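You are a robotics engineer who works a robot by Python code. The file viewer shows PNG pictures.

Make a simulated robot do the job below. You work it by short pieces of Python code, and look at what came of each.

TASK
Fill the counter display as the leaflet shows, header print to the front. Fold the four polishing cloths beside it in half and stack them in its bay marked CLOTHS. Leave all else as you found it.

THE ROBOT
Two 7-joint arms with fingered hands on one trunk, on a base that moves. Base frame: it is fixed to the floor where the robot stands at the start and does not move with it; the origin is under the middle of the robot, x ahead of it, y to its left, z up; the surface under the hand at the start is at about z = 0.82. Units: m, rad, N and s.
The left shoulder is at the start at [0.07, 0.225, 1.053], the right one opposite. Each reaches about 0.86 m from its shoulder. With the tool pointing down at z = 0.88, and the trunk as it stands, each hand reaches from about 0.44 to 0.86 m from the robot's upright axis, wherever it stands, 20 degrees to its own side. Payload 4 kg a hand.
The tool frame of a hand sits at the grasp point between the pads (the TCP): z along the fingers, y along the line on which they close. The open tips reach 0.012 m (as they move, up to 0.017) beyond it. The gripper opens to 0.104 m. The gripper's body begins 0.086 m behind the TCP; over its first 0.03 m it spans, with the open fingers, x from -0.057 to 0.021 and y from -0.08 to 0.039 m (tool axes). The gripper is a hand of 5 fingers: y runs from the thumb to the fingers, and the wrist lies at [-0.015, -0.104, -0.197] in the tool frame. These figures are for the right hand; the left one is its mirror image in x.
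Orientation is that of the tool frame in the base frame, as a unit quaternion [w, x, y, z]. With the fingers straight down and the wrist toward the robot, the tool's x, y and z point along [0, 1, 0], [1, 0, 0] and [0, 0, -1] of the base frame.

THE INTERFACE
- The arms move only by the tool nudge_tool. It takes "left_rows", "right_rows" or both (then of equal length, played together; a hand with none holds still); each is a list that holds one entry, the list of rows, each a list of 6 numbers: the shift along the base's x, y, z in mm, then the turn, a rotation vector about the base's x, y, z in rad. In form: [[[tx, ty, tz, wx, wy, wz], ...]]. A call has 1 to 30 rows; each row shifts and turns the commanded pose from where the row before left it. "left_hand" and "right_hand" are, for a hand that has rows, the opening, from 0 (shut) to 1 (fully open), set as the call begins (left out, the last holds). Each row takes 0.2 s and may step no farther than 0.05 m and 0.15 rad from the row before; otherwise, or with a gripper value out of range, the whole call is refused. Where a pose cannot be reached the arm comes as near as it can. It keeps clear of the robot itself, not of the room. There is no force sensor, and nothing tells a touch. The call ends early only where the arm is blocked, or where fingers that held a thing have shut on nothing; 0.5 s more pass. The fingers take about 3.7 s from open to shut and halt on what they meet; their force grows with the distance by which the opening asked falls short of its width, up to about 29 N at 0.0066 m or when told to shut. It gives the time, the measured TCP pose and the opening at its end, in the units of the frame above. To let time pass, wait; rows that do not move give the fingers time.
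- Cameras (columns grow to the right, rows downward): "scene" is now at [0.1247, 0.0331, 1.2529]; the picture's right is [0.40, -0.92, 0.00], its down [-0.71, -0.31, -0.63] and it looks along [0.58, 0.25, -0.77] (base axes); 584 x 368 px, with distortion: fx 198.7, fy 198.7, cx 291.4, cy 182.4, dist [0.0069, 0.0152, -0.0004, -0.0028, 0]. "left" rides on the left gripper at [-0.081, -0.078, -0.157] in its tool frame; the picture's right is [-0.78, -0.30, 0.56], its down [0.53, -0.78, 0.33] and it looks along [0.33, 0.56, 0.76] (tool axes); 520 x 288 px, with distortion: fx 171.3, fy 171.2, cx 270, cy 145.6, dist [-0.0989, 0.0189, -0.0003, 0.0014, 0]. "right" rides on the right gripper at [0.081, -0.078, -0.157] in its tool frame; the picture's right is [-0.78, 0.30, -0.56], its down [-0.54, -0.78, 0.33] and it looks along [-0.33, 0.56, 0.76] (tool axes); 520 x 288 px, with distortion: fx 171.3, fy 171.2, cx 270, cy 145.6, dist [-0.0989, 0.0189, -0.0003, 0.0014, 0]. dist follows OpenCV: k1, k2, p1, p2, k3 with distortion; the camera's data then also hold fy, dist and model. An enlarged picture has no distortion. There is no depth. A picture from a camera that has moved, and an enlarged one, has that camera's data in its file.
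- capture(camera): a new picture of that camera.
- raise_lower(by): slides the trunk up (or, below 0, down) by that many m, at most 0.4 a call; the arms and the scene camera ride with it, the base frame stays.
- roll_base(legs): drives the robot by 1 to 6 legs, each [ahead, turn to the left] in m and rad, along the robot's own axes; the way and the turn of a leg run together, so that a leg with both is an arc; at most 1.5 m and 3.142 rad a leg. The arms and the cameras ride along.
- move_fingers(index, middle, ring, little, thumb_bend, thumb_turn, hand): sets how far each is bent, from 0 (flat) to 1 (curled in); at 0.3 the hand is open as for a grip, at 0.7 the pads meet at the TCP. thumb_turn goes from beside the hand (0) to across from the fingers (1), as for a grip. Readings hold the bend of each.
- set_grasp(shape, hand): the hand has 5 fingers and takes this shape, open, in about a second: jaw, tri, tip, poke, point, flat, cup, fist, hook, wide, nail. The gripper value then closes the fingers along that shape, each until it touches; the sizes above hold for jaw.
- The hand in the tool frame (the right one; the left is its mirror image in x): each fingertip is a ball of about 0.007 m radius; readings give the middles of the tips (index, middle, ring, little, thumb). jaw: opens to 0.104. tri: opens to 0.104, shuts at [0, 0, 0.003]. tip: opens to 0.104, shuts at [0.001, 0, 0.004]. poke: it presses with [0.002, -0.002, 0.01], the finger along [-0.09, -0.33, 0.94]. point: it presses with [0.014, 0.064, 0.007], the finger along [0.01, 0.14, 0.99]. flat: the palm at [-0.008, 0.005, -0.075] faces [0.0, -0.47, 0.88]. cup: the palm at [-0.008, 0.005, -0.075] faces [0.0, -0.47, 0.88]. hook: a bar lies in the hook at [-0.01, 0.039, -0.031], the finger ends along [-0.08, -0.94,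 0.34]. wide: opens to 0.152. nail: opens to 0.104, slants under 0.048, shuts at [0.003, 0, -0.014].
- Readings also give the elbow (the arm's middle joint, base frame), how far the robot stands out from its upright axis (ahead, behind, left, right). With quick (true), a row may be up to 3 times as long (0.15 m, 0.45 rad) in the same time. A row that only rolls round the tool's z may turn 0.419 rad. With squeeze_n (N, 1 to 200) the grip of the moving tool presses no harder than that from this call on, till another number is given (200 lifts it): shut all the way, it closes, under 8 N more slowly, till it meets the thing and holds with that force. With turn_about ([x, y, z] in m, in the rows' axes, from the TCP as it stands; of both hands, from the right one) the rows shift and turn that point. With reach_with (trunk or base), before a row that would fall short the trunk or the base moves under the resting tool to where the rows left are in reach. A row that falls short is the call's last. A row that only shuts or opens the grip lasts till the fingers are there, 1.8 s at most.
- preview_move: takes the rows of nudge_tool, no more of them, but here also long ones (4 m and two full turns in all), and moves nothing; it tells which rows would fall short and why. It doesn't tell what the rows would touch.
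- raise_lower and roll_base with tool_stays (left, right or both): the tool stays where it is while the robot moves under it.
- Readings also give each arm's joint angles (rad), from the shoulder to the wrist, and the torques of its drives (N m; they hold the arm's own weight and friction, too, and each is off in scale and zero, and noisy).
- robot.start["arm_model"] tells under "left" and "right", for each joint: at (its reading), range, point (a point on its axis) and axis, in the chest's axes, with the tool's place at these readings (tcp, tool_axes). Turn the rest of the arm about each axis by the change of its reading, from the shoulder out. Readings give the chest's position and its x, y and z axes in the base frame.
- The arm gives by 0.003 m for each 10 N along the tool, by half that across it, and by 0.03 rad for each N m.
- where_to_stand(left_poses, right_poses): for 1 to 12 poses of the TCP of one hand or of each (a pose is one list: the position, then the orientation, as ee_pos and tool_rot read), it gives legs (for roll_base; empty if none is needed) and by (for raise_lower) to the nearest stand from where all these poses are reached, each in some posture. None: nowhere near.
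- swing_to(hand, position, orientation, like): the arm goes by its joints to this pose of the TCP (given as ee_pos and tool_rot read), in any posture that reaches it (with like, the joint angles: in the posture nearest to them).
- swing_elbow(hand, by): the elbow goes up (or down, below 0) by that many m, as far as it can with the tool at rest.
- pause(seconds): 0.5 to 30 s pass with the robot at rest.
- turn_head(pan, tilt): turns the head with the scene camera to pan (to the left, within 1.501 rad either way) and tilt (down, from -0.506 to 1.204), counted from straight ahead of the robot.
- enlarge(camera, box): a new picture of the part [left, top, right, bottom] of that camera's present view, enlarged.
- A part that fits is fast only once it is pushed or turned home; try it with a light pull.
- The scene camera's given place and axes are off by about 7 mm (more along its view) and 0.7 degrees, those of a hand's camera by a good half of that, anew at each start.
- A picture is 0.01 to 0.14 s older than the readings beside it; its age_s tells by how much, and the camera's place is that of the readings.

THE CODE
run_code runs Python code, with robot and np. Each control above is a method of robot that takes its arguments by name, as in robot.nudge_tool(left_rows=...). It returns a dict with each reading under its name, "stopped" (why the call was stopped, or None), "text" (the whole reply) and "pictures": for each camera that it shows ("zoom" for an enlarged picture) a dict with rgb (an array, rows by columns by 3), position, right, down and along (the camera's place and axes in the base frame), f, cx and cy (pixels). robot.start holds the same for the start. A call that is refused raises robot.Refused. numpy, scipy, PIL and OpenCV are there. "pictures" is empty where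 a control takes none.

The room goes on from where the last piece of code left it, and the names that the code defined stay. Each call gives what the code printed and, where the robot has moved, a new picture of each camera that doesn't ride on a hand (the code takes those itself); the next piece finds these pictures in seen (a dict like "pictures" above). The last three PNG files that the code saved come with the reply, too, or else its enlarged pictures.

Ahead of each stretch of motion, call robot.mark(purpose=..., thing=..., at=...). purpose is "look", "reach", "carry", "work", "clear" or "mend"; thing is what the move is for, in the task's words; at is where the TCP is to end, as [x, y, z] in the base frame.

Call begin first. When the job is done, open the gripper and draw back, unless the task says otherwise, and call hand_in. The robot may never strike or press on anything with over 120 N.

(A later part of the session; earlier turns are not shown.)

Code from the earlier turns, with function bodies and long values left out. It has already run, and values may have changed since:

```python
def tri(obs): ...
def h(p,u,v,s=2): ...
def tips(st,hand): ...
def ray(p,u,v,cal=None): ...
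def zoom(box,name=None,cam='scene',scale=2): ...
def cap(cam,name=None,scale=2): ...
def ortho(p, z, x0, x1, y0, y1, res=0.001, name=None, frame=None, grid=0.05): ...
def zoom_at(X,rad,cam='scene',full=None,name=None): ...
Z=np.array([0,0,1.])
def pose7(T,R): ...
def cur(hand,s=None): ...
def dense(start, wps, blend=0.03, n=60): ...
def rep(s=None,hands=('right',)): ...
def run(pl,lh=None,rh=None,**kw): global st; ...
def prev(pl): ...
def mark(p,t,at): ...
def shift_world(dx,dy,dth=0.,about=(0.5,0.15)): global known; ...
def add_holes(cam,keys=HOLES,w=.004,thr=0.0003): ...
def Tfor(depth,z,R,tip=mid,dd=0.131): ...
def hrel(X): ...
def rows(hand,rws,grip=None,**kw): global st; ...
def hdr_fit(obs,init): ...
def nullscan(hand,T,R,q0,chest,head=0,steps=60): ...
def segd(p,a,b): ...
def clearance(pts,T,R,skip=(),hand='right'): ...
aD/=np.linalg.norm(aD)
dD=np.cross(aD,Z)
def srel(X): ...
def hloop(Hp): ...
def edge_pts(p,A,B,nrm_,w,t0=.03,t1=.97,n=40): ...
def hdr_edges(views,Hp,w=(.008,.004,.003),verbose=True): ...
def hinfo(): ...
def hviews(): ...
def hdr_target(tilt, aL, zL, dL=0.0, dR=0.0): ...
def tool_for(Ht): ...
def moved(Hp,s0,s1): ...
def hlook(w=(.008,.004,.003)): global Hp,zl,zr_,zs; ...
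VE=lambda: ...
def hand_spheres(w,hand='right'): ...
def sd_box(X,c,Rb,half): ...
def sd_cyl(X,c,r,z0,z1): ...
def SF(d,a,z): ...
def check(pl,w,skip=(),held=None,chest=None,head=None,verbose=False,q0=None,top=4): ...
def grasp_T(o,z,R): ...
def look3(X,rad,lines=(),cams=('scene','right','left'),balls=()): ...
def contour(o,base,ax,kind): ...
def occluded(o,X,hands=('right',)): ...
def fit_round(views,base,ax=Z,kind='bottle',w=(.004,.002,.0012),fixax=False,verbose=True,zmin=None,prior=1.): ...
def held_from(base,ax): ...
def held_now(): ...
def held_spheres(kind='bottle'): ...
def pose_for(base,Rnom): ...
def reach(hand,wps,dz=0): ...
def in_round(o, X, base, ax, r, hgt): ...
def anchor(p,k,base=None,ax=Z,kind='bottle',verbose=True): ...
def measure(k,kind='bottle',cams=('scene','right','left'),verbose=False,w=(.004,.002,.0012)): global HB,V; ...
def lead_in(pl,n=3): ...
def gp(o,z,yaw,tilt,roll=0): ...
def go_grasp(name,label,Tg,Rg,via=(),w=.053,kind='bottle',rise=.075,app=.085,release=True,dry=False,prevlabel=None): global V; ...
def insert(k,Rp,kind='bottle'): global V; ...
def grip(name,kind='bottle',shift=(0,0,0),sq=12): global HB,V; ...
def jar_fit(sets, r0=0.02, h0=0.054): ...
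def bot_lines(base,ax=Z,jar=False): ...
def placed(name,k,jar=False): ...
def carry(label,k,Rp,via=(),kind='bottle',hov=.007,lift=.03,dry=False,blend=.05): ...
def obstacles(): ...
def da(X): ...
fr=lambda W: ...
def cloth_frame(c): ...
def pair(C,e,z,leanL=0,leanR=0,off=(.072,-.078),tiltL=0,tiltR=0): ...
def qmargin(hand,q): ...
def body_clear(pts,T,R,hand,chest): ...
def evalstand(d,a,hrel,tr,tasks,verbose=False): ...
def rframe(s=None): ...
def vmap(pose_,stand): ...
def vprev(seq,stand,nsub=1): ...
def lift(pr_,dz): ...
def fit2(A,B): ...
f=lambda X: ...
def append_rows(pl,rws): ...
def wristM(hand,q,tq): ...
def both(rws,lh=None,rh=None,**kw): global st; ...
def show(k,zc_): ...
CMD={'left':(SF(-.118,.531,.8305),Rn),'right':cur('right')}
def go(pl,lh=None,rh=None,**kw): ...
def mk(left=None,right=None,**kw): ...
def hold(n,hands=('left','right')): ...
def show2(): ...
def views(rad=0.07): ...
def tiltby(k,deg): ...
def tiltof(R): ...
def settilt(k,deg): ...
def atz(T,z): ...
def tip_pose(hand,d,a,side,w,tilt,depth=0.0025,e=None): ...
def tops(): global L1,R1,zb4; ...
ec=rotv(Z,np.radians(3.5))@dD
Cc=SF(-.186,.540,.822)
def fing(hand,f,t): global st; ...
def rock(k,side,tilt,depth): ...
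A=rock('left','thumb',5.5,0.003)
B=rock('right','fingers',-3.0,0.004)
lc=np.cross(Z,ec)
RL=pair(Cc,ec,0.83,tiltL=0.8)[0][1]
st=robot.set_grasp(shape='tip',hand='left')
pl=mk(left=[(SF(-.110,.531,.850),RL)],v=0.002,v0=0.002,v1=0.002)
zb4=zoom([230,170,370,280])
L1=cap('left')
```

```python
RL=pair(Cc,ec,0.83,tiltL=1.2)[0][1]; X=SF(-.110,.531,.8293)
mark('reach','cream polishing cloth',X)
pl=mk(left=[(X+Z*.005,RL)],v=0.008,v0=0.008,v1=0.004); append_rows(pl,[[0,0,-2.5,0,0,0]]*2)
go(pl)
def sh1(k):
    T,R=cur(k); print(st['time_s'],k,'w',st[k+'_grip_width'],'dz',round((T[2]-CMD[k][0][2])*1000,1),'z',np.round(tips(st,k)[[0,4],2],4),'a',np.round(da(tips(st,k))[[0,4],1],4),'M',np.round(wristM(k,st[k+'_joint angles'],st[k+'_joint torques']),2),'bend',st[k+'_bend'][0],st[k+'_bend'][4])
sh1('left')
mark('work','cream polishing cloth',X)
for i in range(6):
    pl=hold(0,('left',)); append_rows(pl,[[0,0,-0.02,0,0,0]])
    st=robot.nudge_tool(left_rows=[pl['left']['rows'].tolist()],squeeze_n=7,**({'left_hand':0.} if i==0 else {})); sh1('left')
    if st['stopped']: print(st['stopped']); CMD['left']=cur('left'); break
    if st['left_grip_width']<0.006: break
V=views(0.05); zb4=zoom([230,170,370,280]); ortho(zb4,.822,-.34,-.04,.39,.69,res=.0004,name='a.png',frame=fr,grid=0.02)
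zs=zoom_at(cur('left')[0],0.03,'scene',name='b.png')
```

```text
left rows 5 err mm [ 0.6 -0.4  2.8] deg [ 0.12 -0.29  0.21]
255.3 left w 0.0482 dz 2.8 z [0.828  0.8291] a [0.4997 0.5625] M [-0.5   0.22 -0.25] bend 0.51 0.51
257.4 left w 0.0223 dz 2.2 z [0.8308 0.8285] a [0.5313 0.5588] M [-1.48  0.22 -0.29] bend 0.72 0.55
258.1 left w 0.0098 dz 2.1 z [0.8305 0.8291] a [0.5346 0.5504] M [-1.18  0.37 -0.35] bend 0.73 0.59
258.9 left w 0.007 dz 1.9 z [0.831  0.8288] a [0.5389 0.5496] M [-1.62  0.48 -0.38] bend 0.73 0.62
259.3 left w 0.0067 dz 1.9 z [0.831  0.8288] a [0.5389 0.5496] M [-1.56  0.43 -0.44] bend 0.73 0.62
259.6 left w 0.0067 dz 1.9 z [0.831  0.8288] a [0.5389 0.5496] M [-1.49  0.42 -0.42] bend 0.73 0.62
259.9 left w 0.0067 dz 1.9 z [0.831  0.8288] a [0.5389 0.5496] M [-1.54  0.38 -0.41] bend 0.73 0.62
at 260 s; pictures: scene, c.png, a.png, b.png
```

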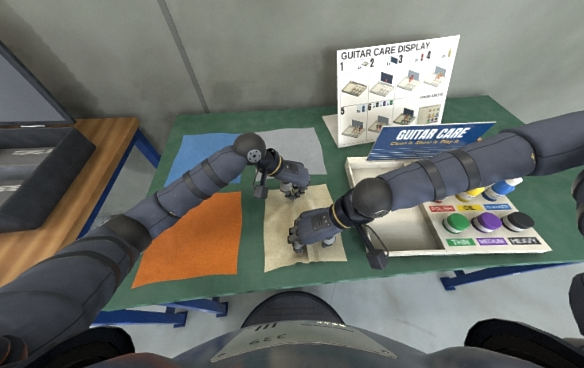

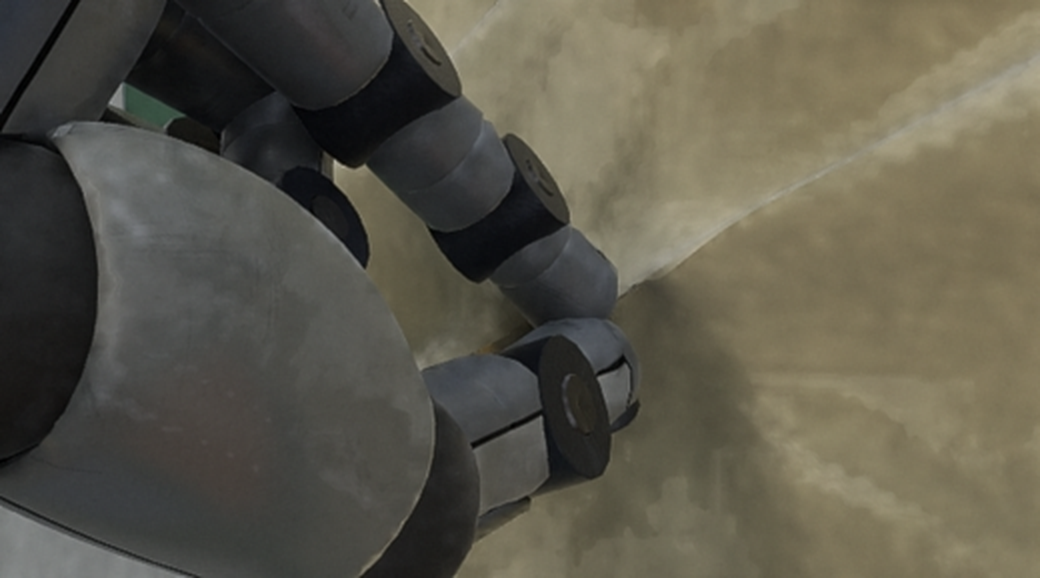

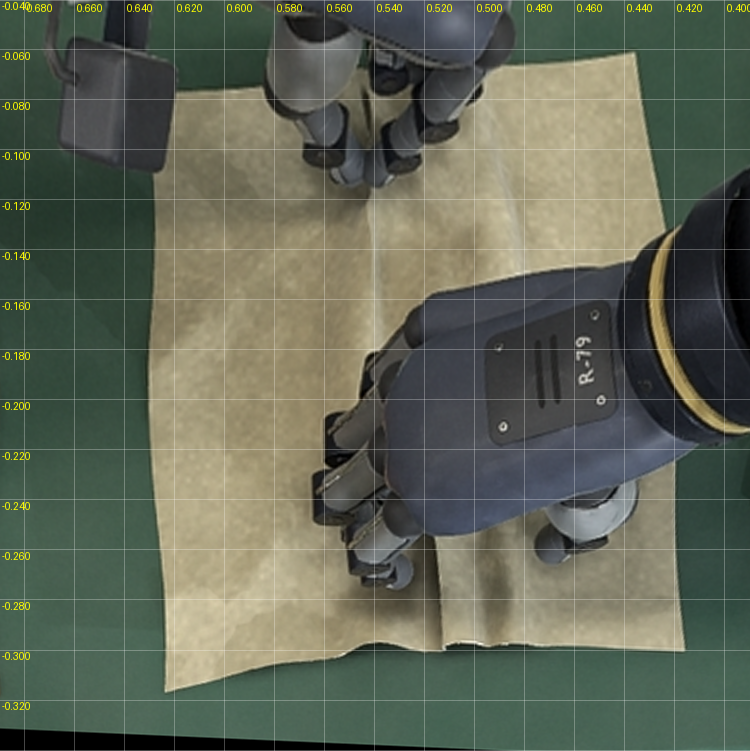

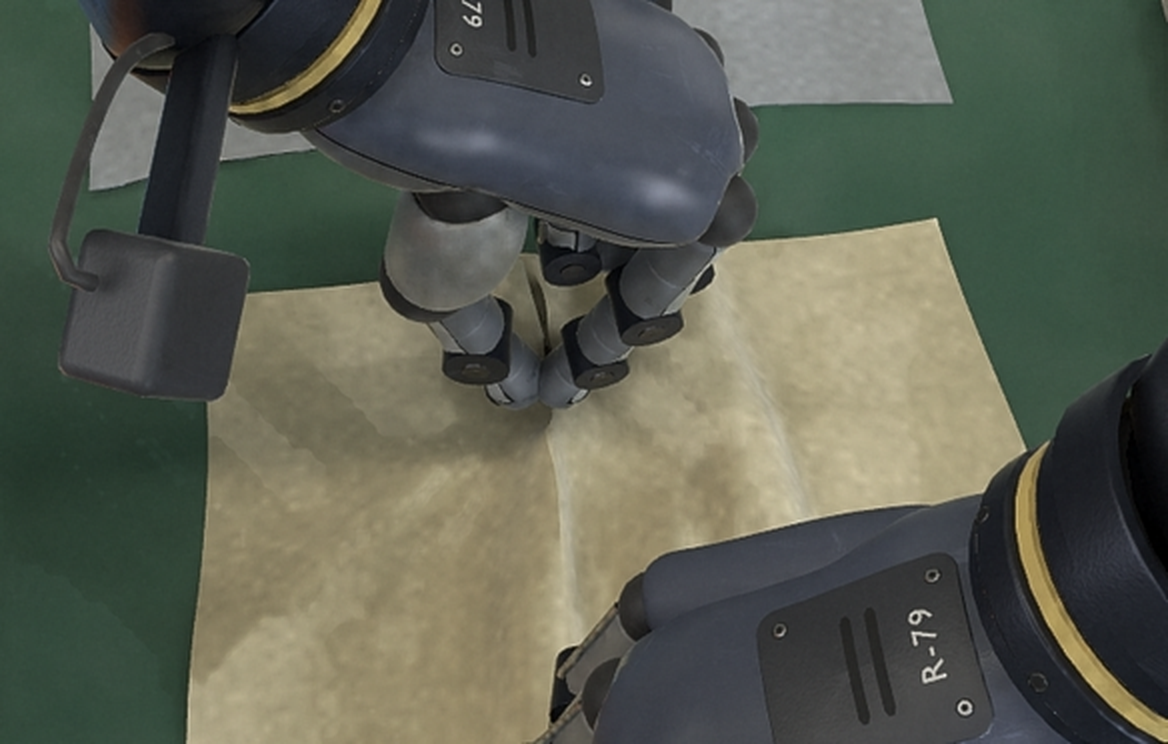

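```python
RL=pair(Cc,ec,0.83,tiltL=-0.1)[0][1]; X=SF(-.110,.526,.8285)
mark('mend','cream polishing cloth',X)
pl=mk(left=[(atz(CMD['left'][0],.839),RL),(atz(X,.839),RL)],v=0.003,v0=0.005,v1=0.003,blend=0.002); append_rows(pl,[[0]*6]*2+[[0,0,-4.5,0,0,0],[0,0,-3,0,0,0],[0,0,-3,0,0,0]])
go(pl,lh=0.35); sh1('left'); print(st['left_fingertips'])
zb4=zoom([230,170,370,280]); ortho(zb4,.822,-.34,-.04,.39,.69,res=.0004,name='a.png',frame=fr,grid=0.02)
zs=zoom_at(cur('left')[0],0.03,'scene',name='b.png'); zs=zoom_at(cur('left')[0],0.05,'left',name='c.png')
```

```text
left rows 10 err mm [ 0.6 -0.8  3.4] deg [-0.26 -0.3   0.21]
262.1 left w 0.0374 dz 3.4 z [0.8278 0.8288] a [0.5014 0.5521] M [-0.14  0.16 -0.19] bend 0.56 0.56
[[0.0006, 0.0242, 0.0041], [0.009, -0.0039, -0.047], [0.0248, -0.0071, -0.0557], [0.0362, -0.0087, -0.0619], [-0.0003, -0.0267, 0.0031]]
at 262 s; pictures: scene, a.png, b.png, c.png
```

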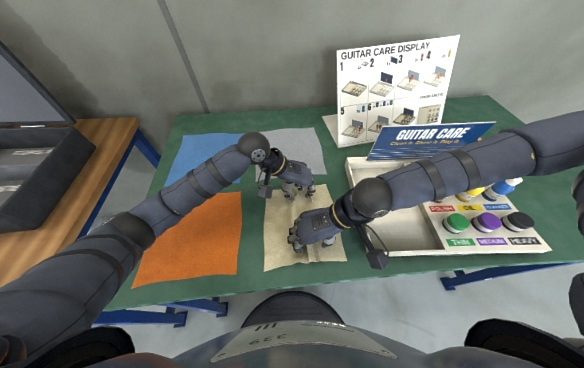

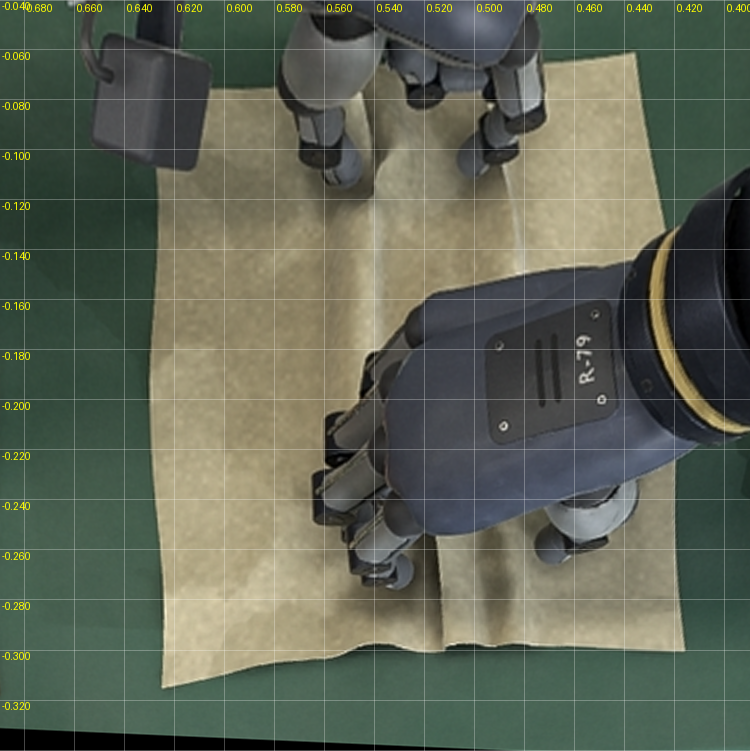

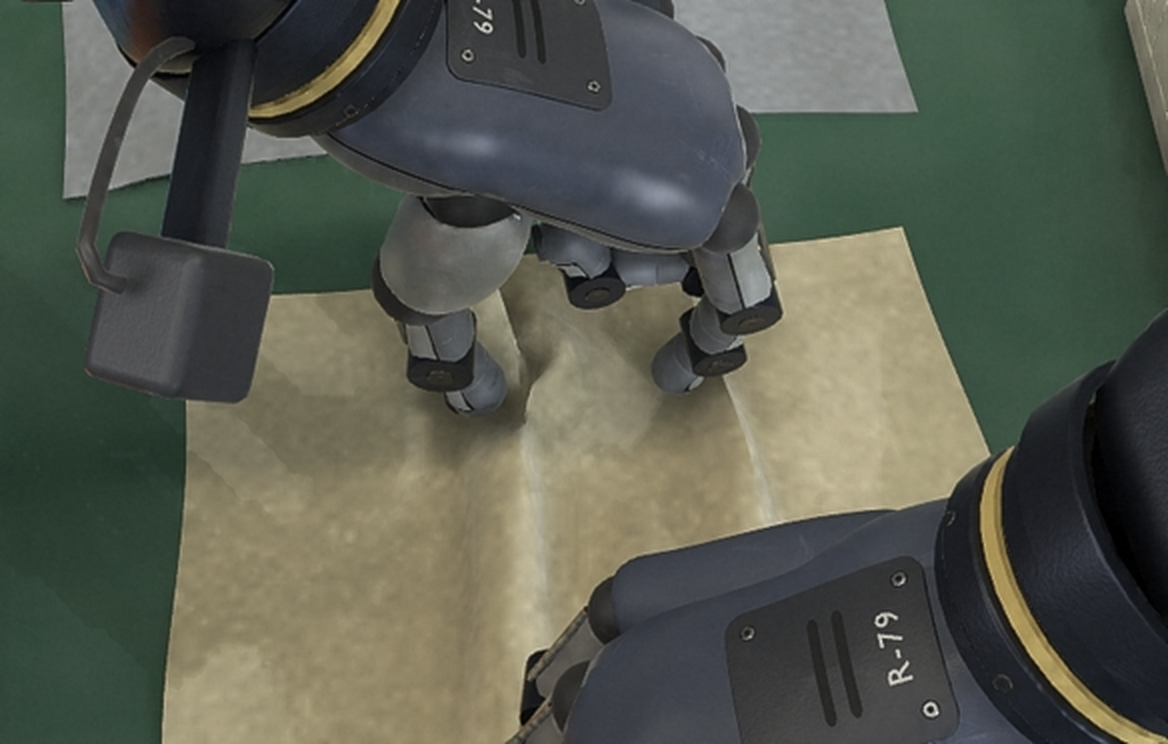

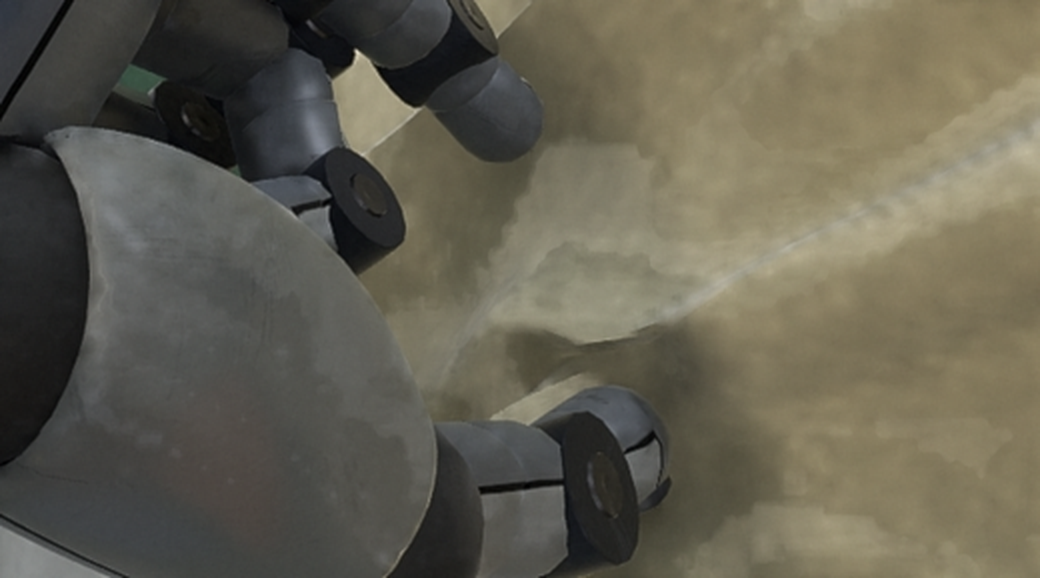

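```python
def shut(k,sq,n=6):
    global st
    for i in range(n):
        st=robot.nudge_tool(**{k+'_rows':[[[0,0,-0.02,0,0,0]]]},squeeze_n=sq,**({k+'_hand':0.} if i==0 else {})); sh1(k)
        if st['stopped']: print(st['stopped']); CMD[k]=cur(k); break
        if st[k+'_grip_width']<0.009: break
mark('work','cream polishing cloth',X)
shut('left',10,3)
zb4=zoom([230,170,370,280]); ortho(zb4,.822,-.34,-.04,.39,.69,res=.0004,name='a.png',frame=fr,grid=0.02)
zs=zoom_at(cur('left')[0],0.03,'scene',name='b.png'); zs=zoom_at(cur('left')[0],0.05,'left',name='c.png')
```

```text
264.6 left w 0.0096 dz 2.5 z [0.829  0.8293] a [0.5177 0.5326] M [-1.33  0.34 -0.4 ] bend 0.7 0.72
265.3 left w 0.0077 dz 2.7 z [0.8292 0.8295] a [0.5176 0.5325] M [-1.4   0.43 -0.4 ] bend 0.7 0.71
at 265 s; pictures: scene, a.png, b.png, c.png
```

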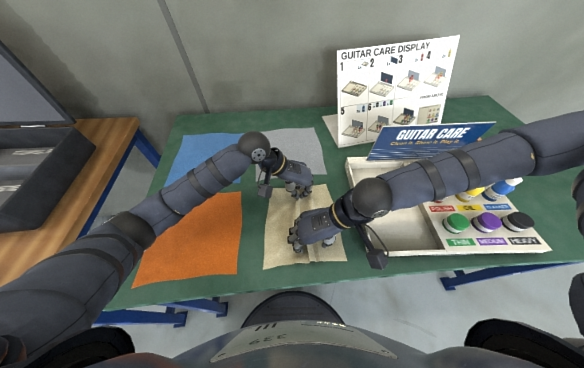

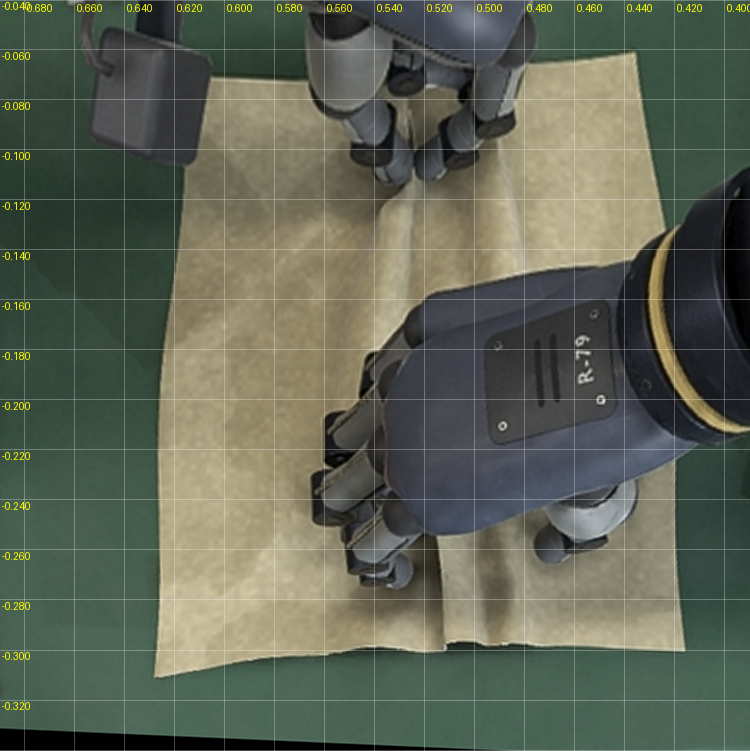

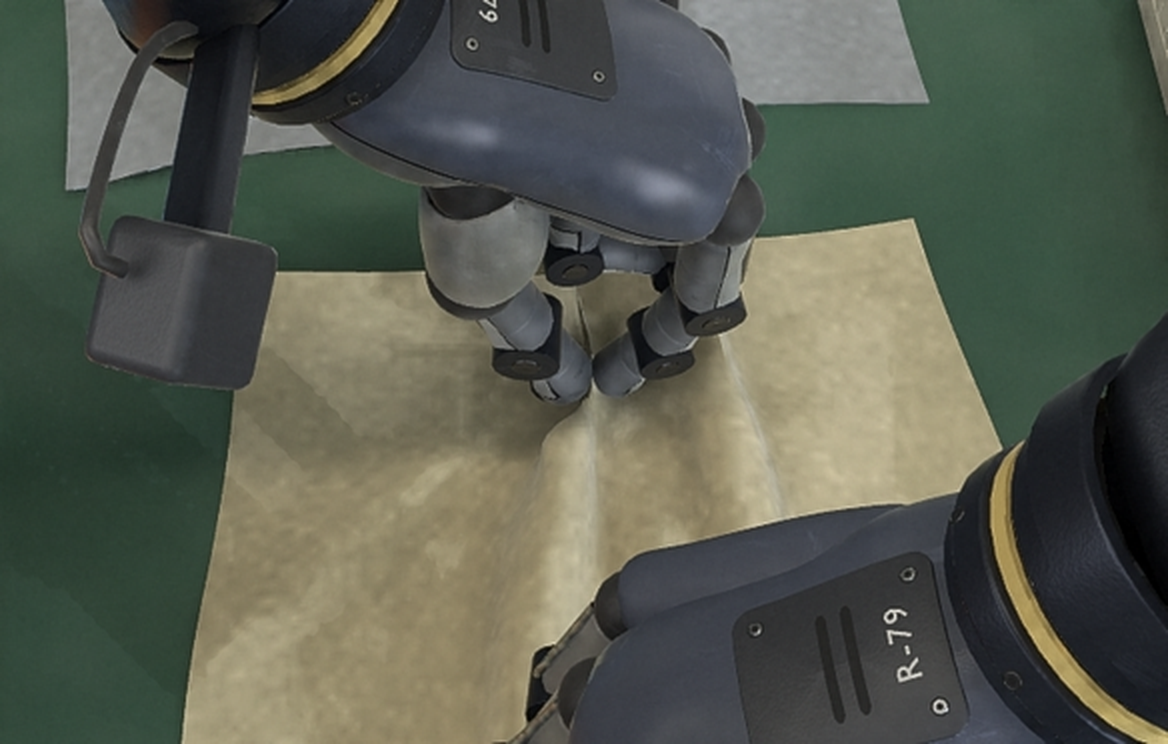

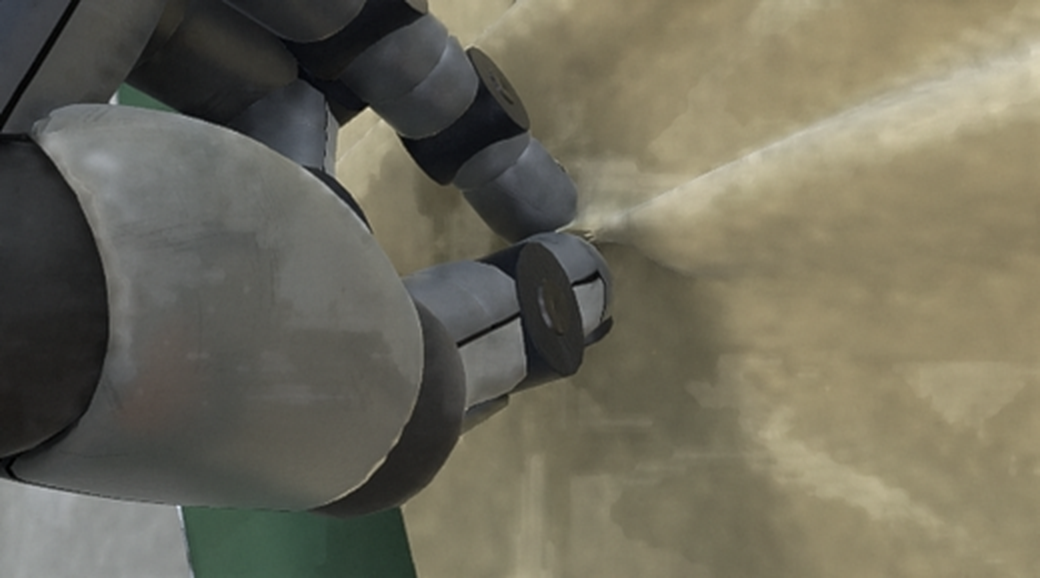

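```python
RR=pair(Cc,ec,0.83,tiltR=-0.1)[1][1]; X=SF(-.268,.520,.8285)
mark('reach','cream polishing cloth',X)
go(mk(right=[(atz(CMD['right'][0],.858),RR)],v=0.014,v0=0.01,v1=0.008))
if st['stopped']: CMD['left']=cur('left'); go(mk(right=[(atz(CMD['right'][0],.858),RR)],v=0.014,v0=0.01,v1=0.008))
st=robot.set_grasp(shape='tip',hand='right')
pl=mk(right=[(atz(X,.852),RR)],v=0.002,v0=0.002,v1=0.002); append_rows(pl,[[0]*6]*2+[[0,0,-7,0,0,0],[0,0,-6.5,0,0,0],[0,0,-4.5,0,0,0],[0,0,-3,0,0,0],[0,0,-2.5,0,0,0]])
go(pl,rh=0.36,squeeze_n=10); sh1('right'); sh1('left'); print(st['right_fingertips'],CMD['right'][0])
zb4=zoom([230,170,370,280]); ortho(zb4,.822,-.34,-.04,.39,.69,res=.0004,name='a.png',frame=fr,grid=0.02)
zs=zoom_at(cur('left')[0],0.03,'right',name='b.png'); zs=zoom_at(cur('right')[0],0.05,'right',name='c.png')
```

```text
right rows 3 err mm [-1.6 -0.2 -1.1] deg [-0.05 -0.24 -0.02]
right rows 19 err mm [-0.6  0.7  3.1] deg [ 0.03 -0.48 -0.02]
271.5 right w 0.0396 dz 3.1 z [0.8277 0.8281] a [0.5464 0.4932] M [-0.14 -0.08 -0.35] bend 0.55 0.54
271.5 left w 0.0077 dz 2.7 z [0.8292 0.8295] a [0.5174 0.5323] M [-1.43  0.3  -0.39] bend 0.7 0.71
[[-0.0001, 0.026, 0.0039], [-0.0089, -0.0038, -0.047], [-0.0257, -0.007, -0.0545], [-0.0356, -0.0073, -0.0621], [-0.0009, -0.0273, 0.0035]] [0.5818 0.6221 0.8285]
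at 272 s; pictures: scene, a.png, b.png, c.png
```

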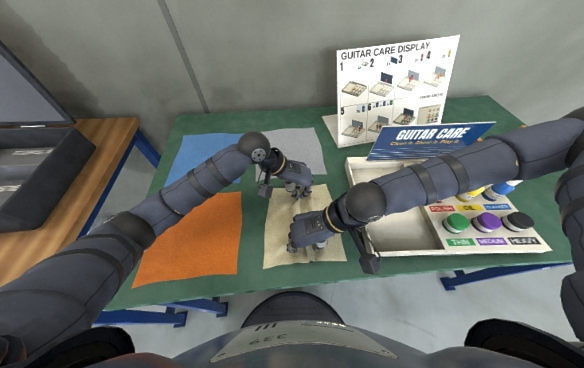

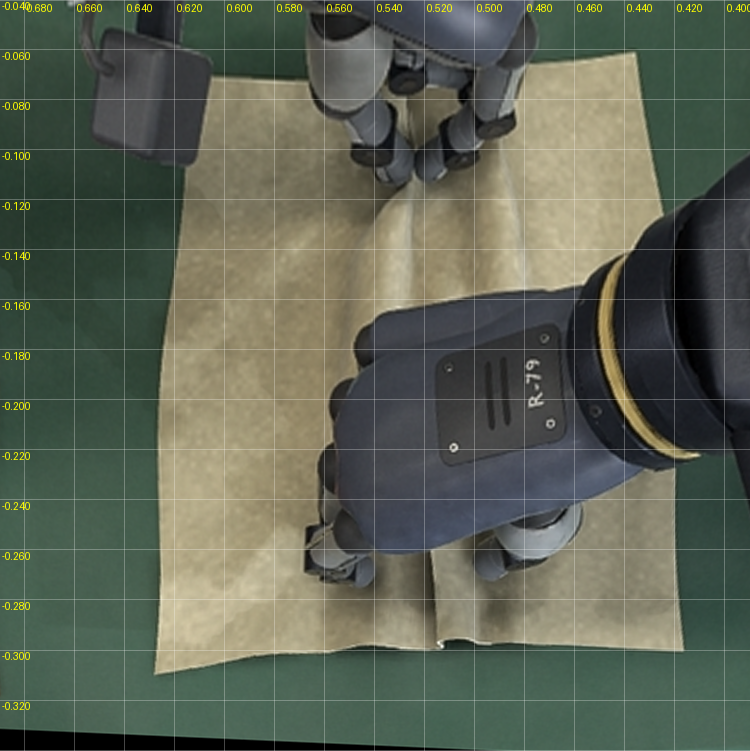

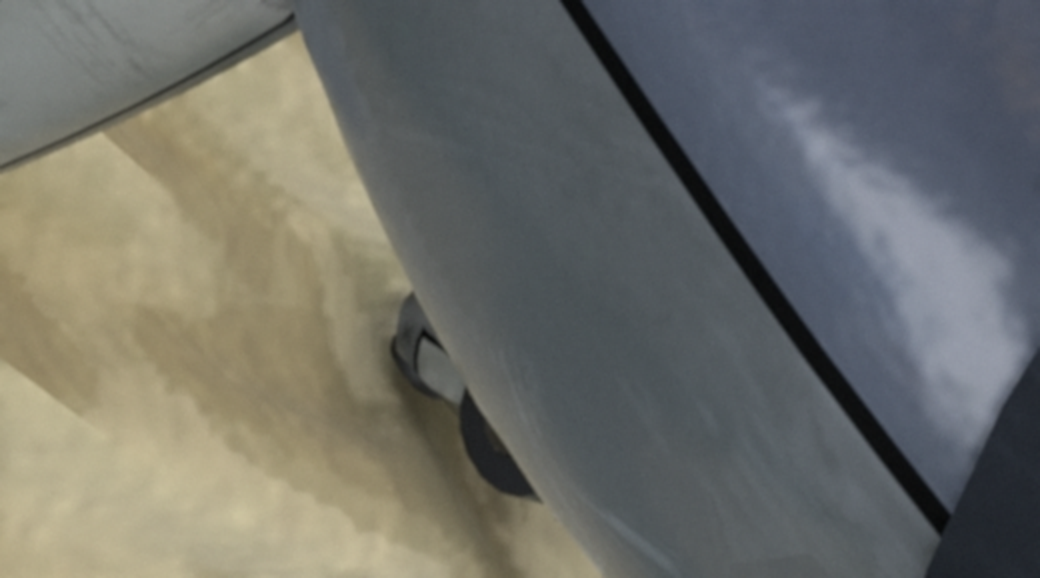

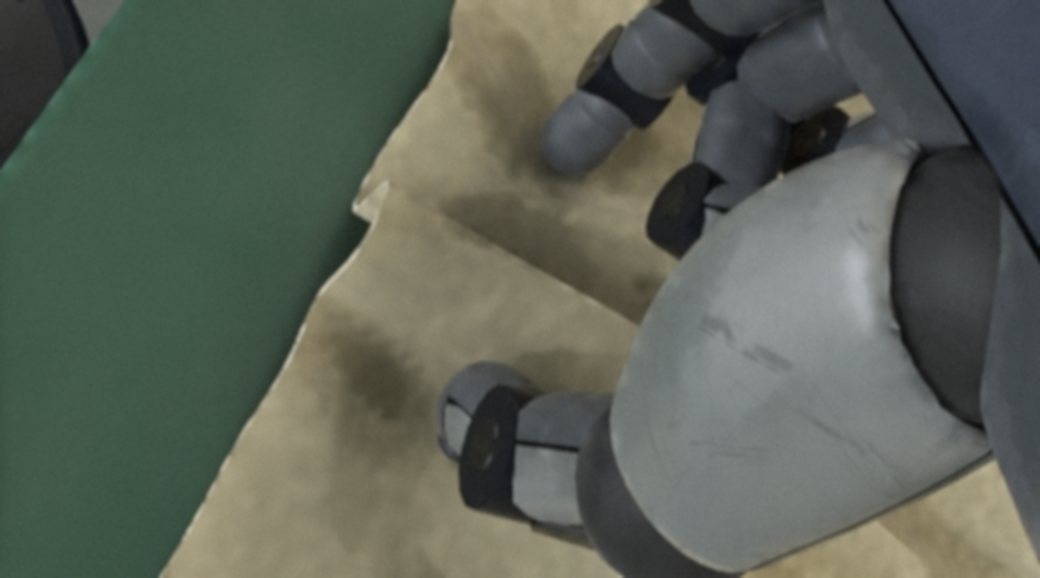

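```python
mark('work','cream polishing cloth',X)
shut('right',10,3)
zb4=zoom([230,170,370,280]); ortho(zb4,.822,-.34,-.04,.39,.69,res=.0004,name='a.png',frame=fr,grid=0.02)
zs=zoom_at(cur('right')[0],0.03,'scene',name='b.png'); zs=zoom_at(cur('right')[0],0.05,'right',name='c.png')
```

```text
272.4 right w 0.0259 dz 2.3 z [0.8302 0.8293] a [0.5276 0.5   ] M [-1.21 -0.06 -0.29] bend 0.7 0.6
273.2 right w 0.0168 dz 1.2 z [0.8284 0.8285] a [0.5244 0.5088] M [-1.1  -0.04 -0.35] bend 0.72 0.64
273.9 right w 0.011 dz 2.2 z [0.829  0.8298] a [0.5243 0.5095] M [-0.71 -0.1  -0.31] bend 0.71 0.66
at 274 s; pictures: scene, a.png, b.png, c.png
```

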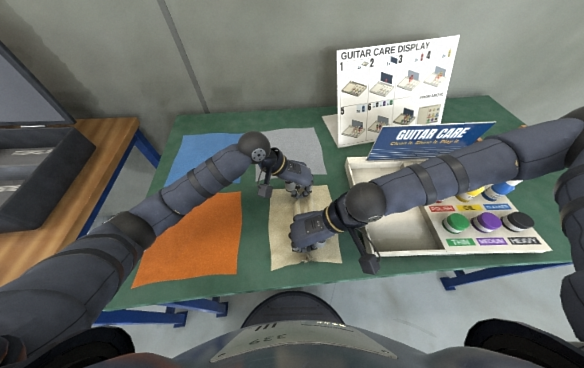

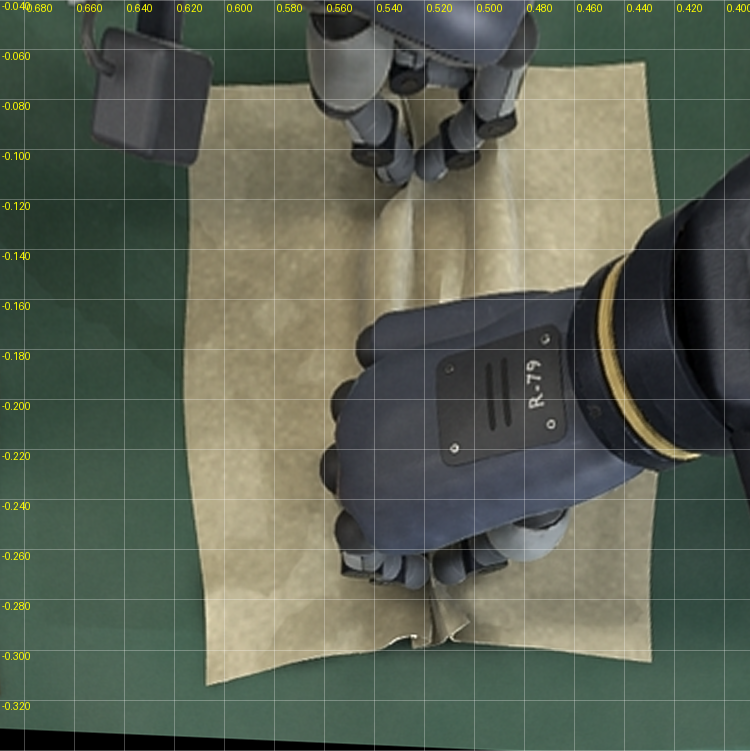

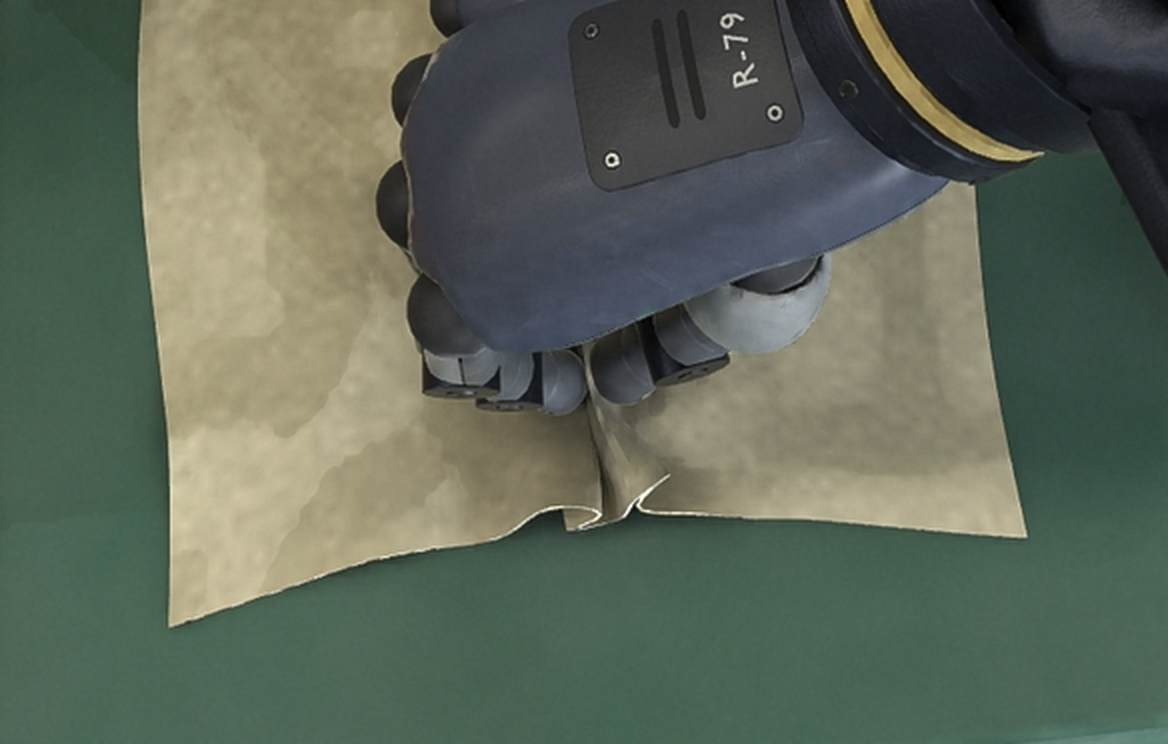

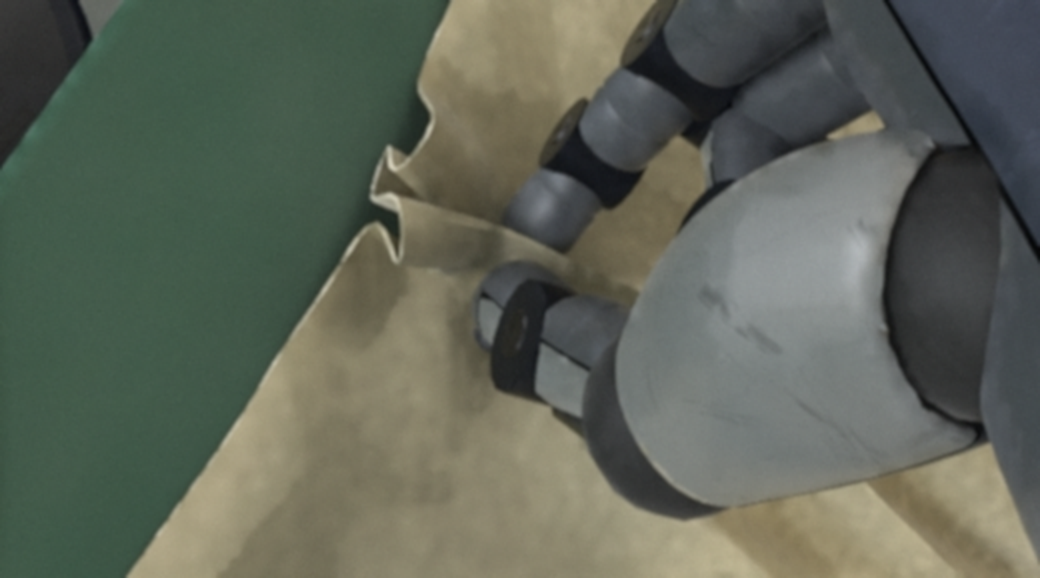

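```python
TL,RL=CMD['left']; TR,RR=CMD['right']; print(da(TL),da(TR))
mark('work','cream polishing cloth',atz(TR,.88))
pl=mk(left=[(atz(TL-dD*.001,.88),RL)],right=[(atz(TR+dD*.001,.88),RR)],v=0.012,v0=0.004,v1=0.008,acc=0.004)
go(pl); sh1('left'); sh1('right')
V=views(0.10)
```

```text
[[-0.11   0.526]] [[-0.268  0.52 ]]
left rows 6 err mm [ 1.4 -0.8 -1.1] deg [ 0.36 -0.04  0.09]
right rows 6 err mm [-0.7 -0.8 -0.8] deg [ 0.07 -0.25 -0.02]
275.4 left w 0.0074 dz -1.1 z [0.8767 0.877 ] a [0.5161 0.5296] M [-1.15  0.   -0.13] bend 0.7 0.71
275.4 right w 0.0065 dz -0.8 z [0.8775 0.8774] a [0.5239 0.5116] M [-0.88 -0.14 -0.17] bend 0.71 0.68
at 277 s; pictures: scene, a.png, b.png, c.png
```

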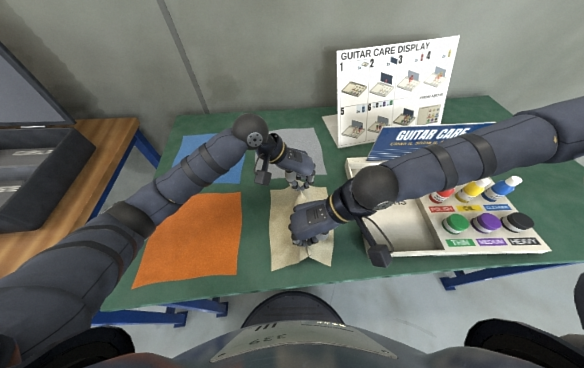

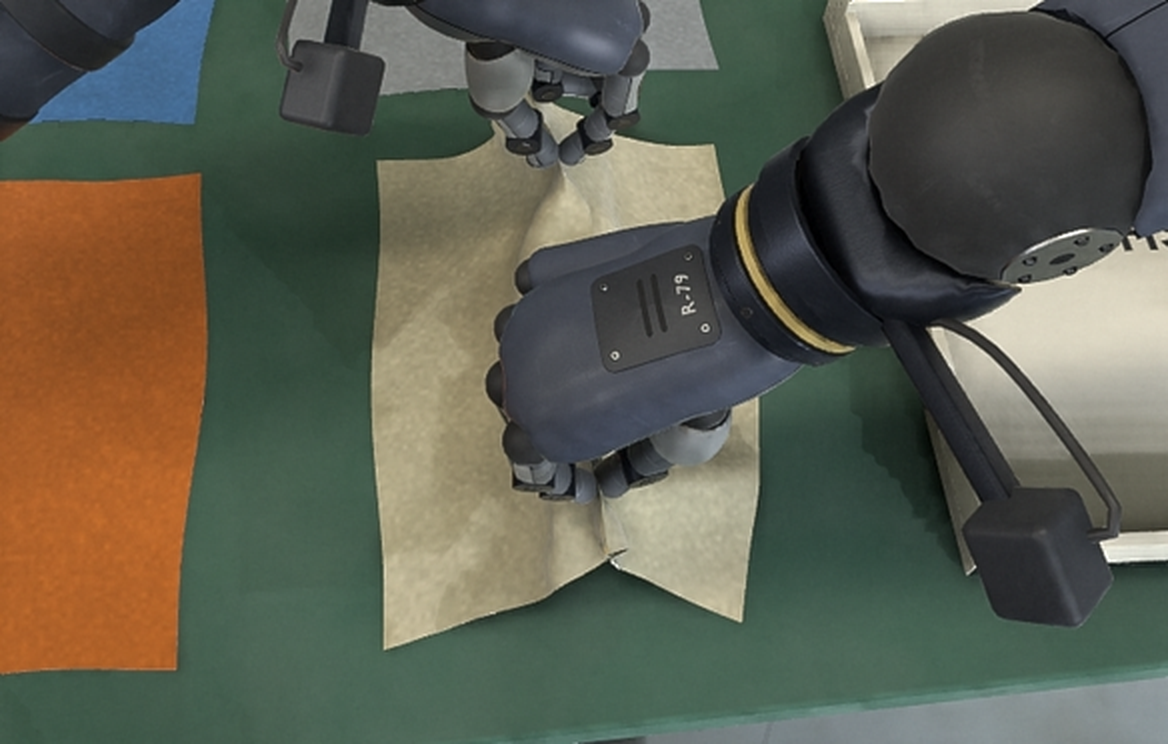

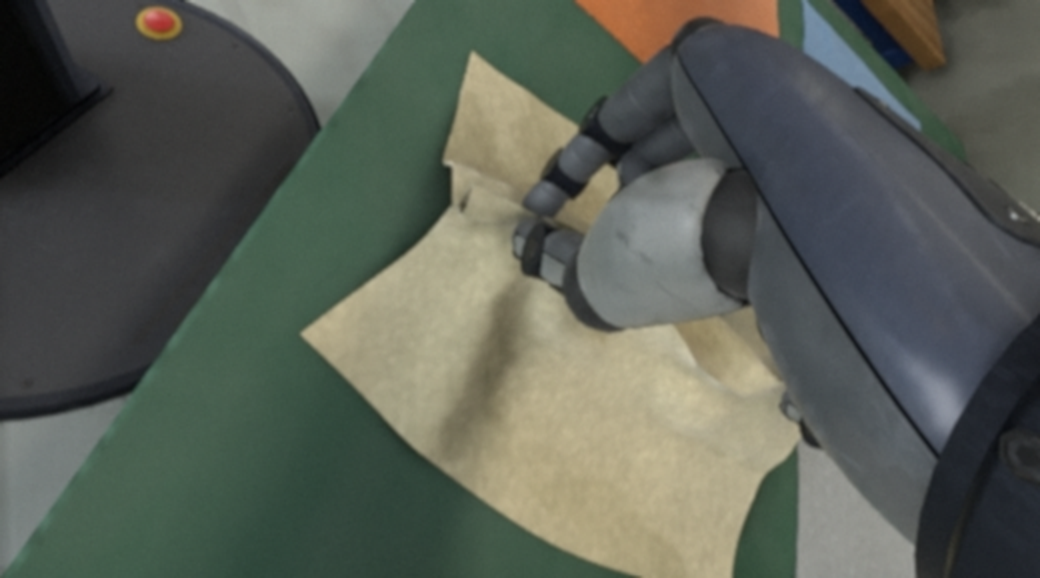

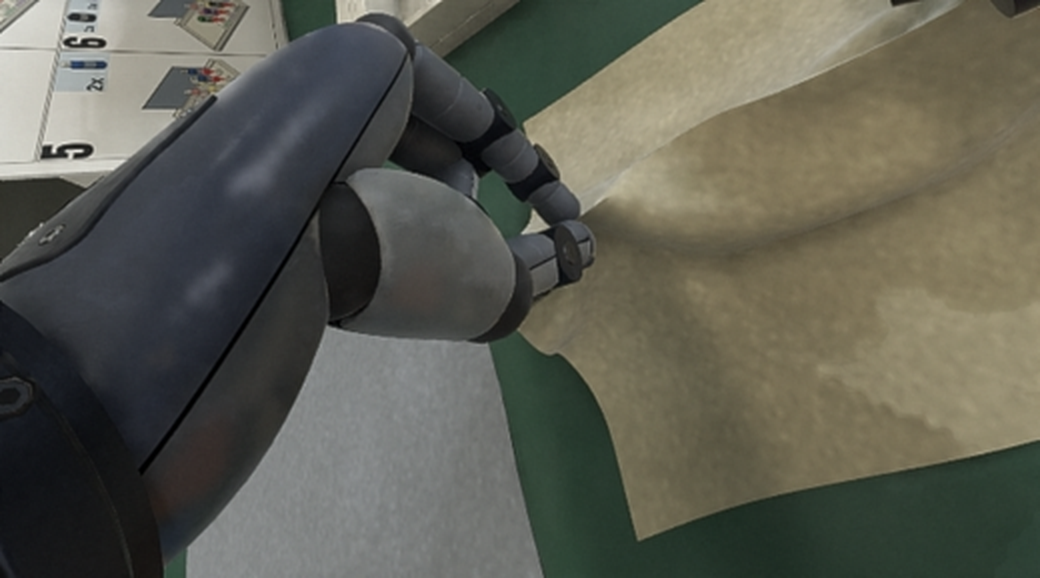

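```python
TL,RL=CMD['left']; TR,RR=CMD['right']
mark('work','cream polishing cloth',atz(TR,.975))
pl=mk(left=[(atz(TL,.975),RL)],right=[(atz(TR,.975),RR)],v=0.02,v0=0.008,v1=0.008,acc=0.005)
go(pl); sh1('left'); sh1('right')
C_=(cur('left')[0]+cur('right')[0])/2-Z*.06
V=[zoom_at(C_,0.13,c,name=n) for c,n in(('scene','a.png'),('right','b.png'),('left','c.png'))]
```

```text
left rows 7 err mm [ 0.8 -0.2 -1.2] deg [ 0.36 -0.04  0.09]
right rows 7 err mm [-0.5 -1.  -1.1] deg [ 0.07 -0.25 -0.02]
278.9 left w 0.0077 dz -1.2 z [0.9716 0.973 ] a [0.5164 0.529 ] M [-1.18  0.05 -0.15] bend 0.7 0.71
278.9 right w 0.0065 dz -1.1 z [0.9722 0.9721] a [0.5238 0.5115] M [-0.82  0.11 -0.47] bend 0.71 0.68
at 280 s; pictures: scene, a.png, b.png, c.png
```

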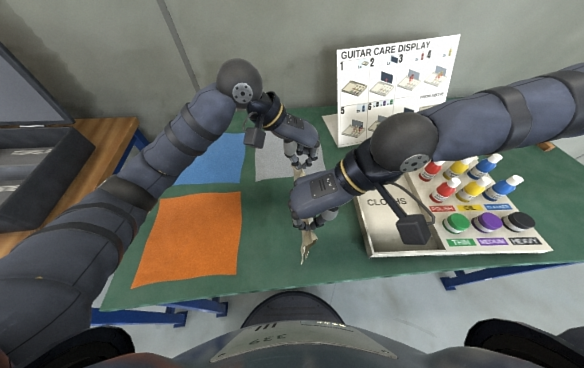

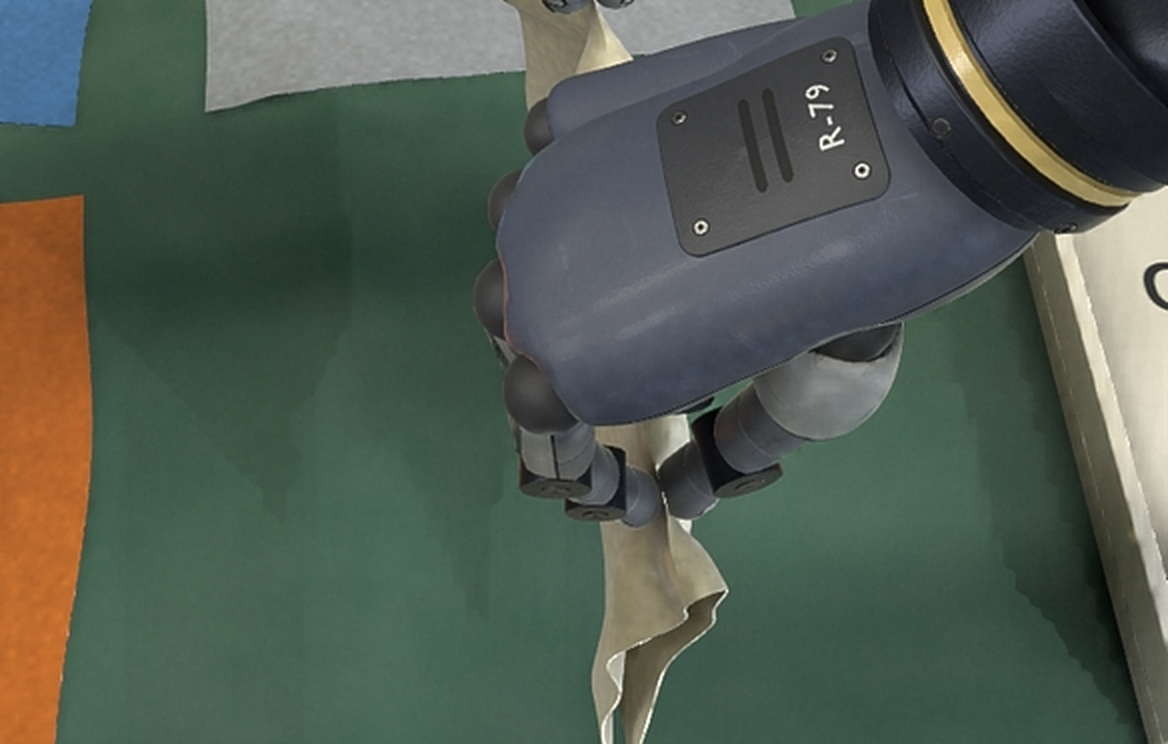

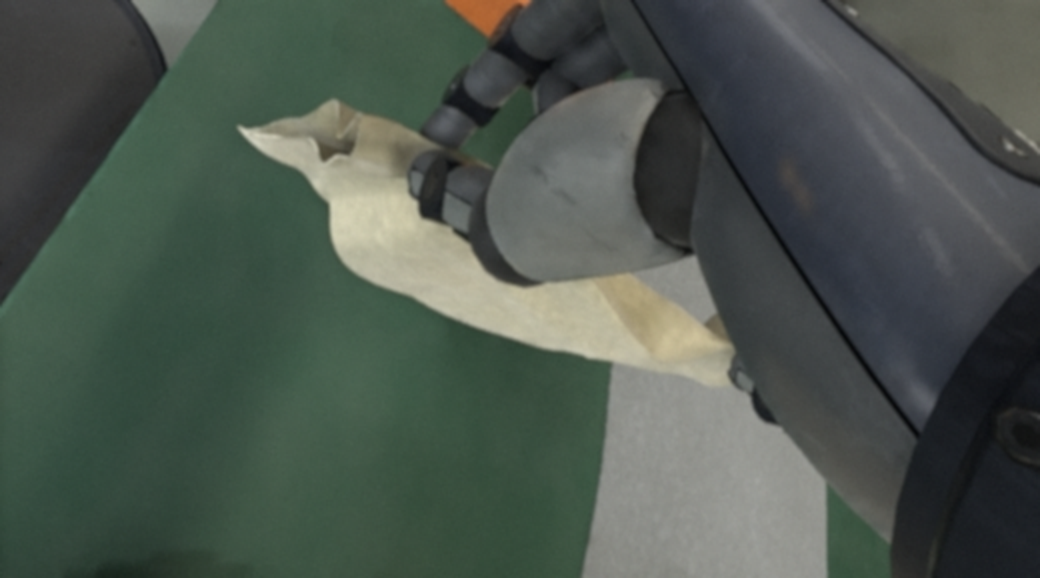

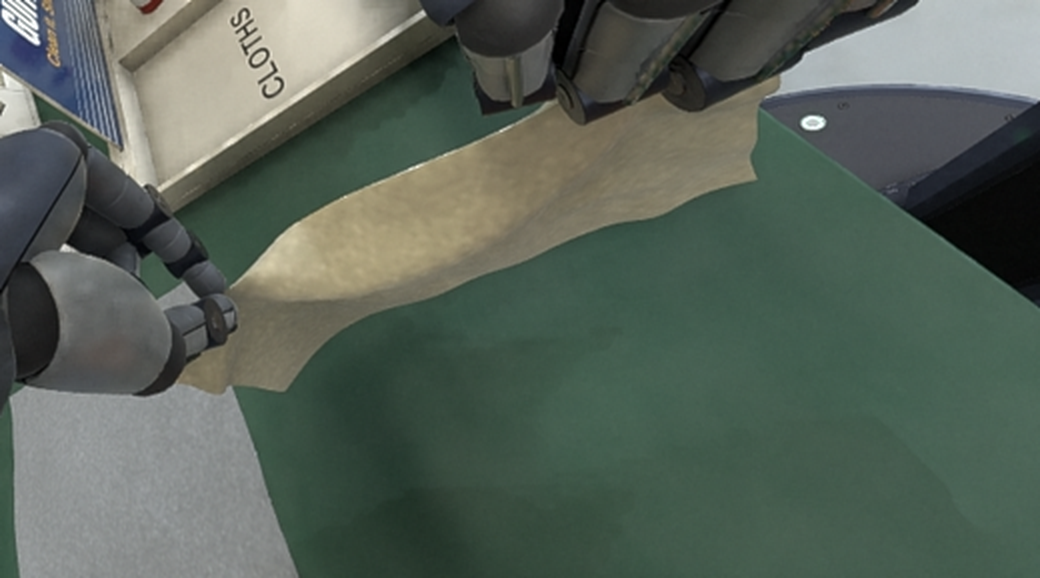

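```python
def ona(p,u,v,a):
    o,d=ray(*h(p,u,v)); a0=da(o)[0,1]; X=o+d*(a-a0)/(d@aD); return np.r_[da(X)[0],X[2]].round(4)
print('L far',ona(V[2],287,391,.523),'L near',ona(V[2],755,181,.518),'mid',ona(V[2],500,270,.52))
print('R near',ona(V[1],238,127,.518),'R far',ona(V[1],725,388,.523),'mid',ona(V[1],480,330,.52))
X,e_=tri([h(V[2],755,181),h(V[1],238,127)]); print(da(X),X[2],e_)
zs=zoom_at(SF(-.29,.52,.91),0.04,'scene',name='a.png'); zs2=zoom_at(SF(-.09,.52,.93),0.04,'scene',name='b.png')
S2=cap('scene'); zb5=zoom([340,140,470,270]); ortho(zb5,.8535,-.32,.04,.12,.42,res=.0005,name='c.png',frame=fr,grid=0.02)
```

```text
L far [-0.0365  0.523   0.7552] L near [-0.3413  0.518   0.7776] mid [-0.2116  0.52    0.8253]
R near [-0.3152  0.518   0.8934] R far [-0.0581  0.523   0.9238] mid [-0.1193  0.52    0.8019]
[[-0.3112  0.5335]] 0.8490562078339666 [0.0008, 0.0008]
at 282 s; pictures: a.png, b.png, c.png
```

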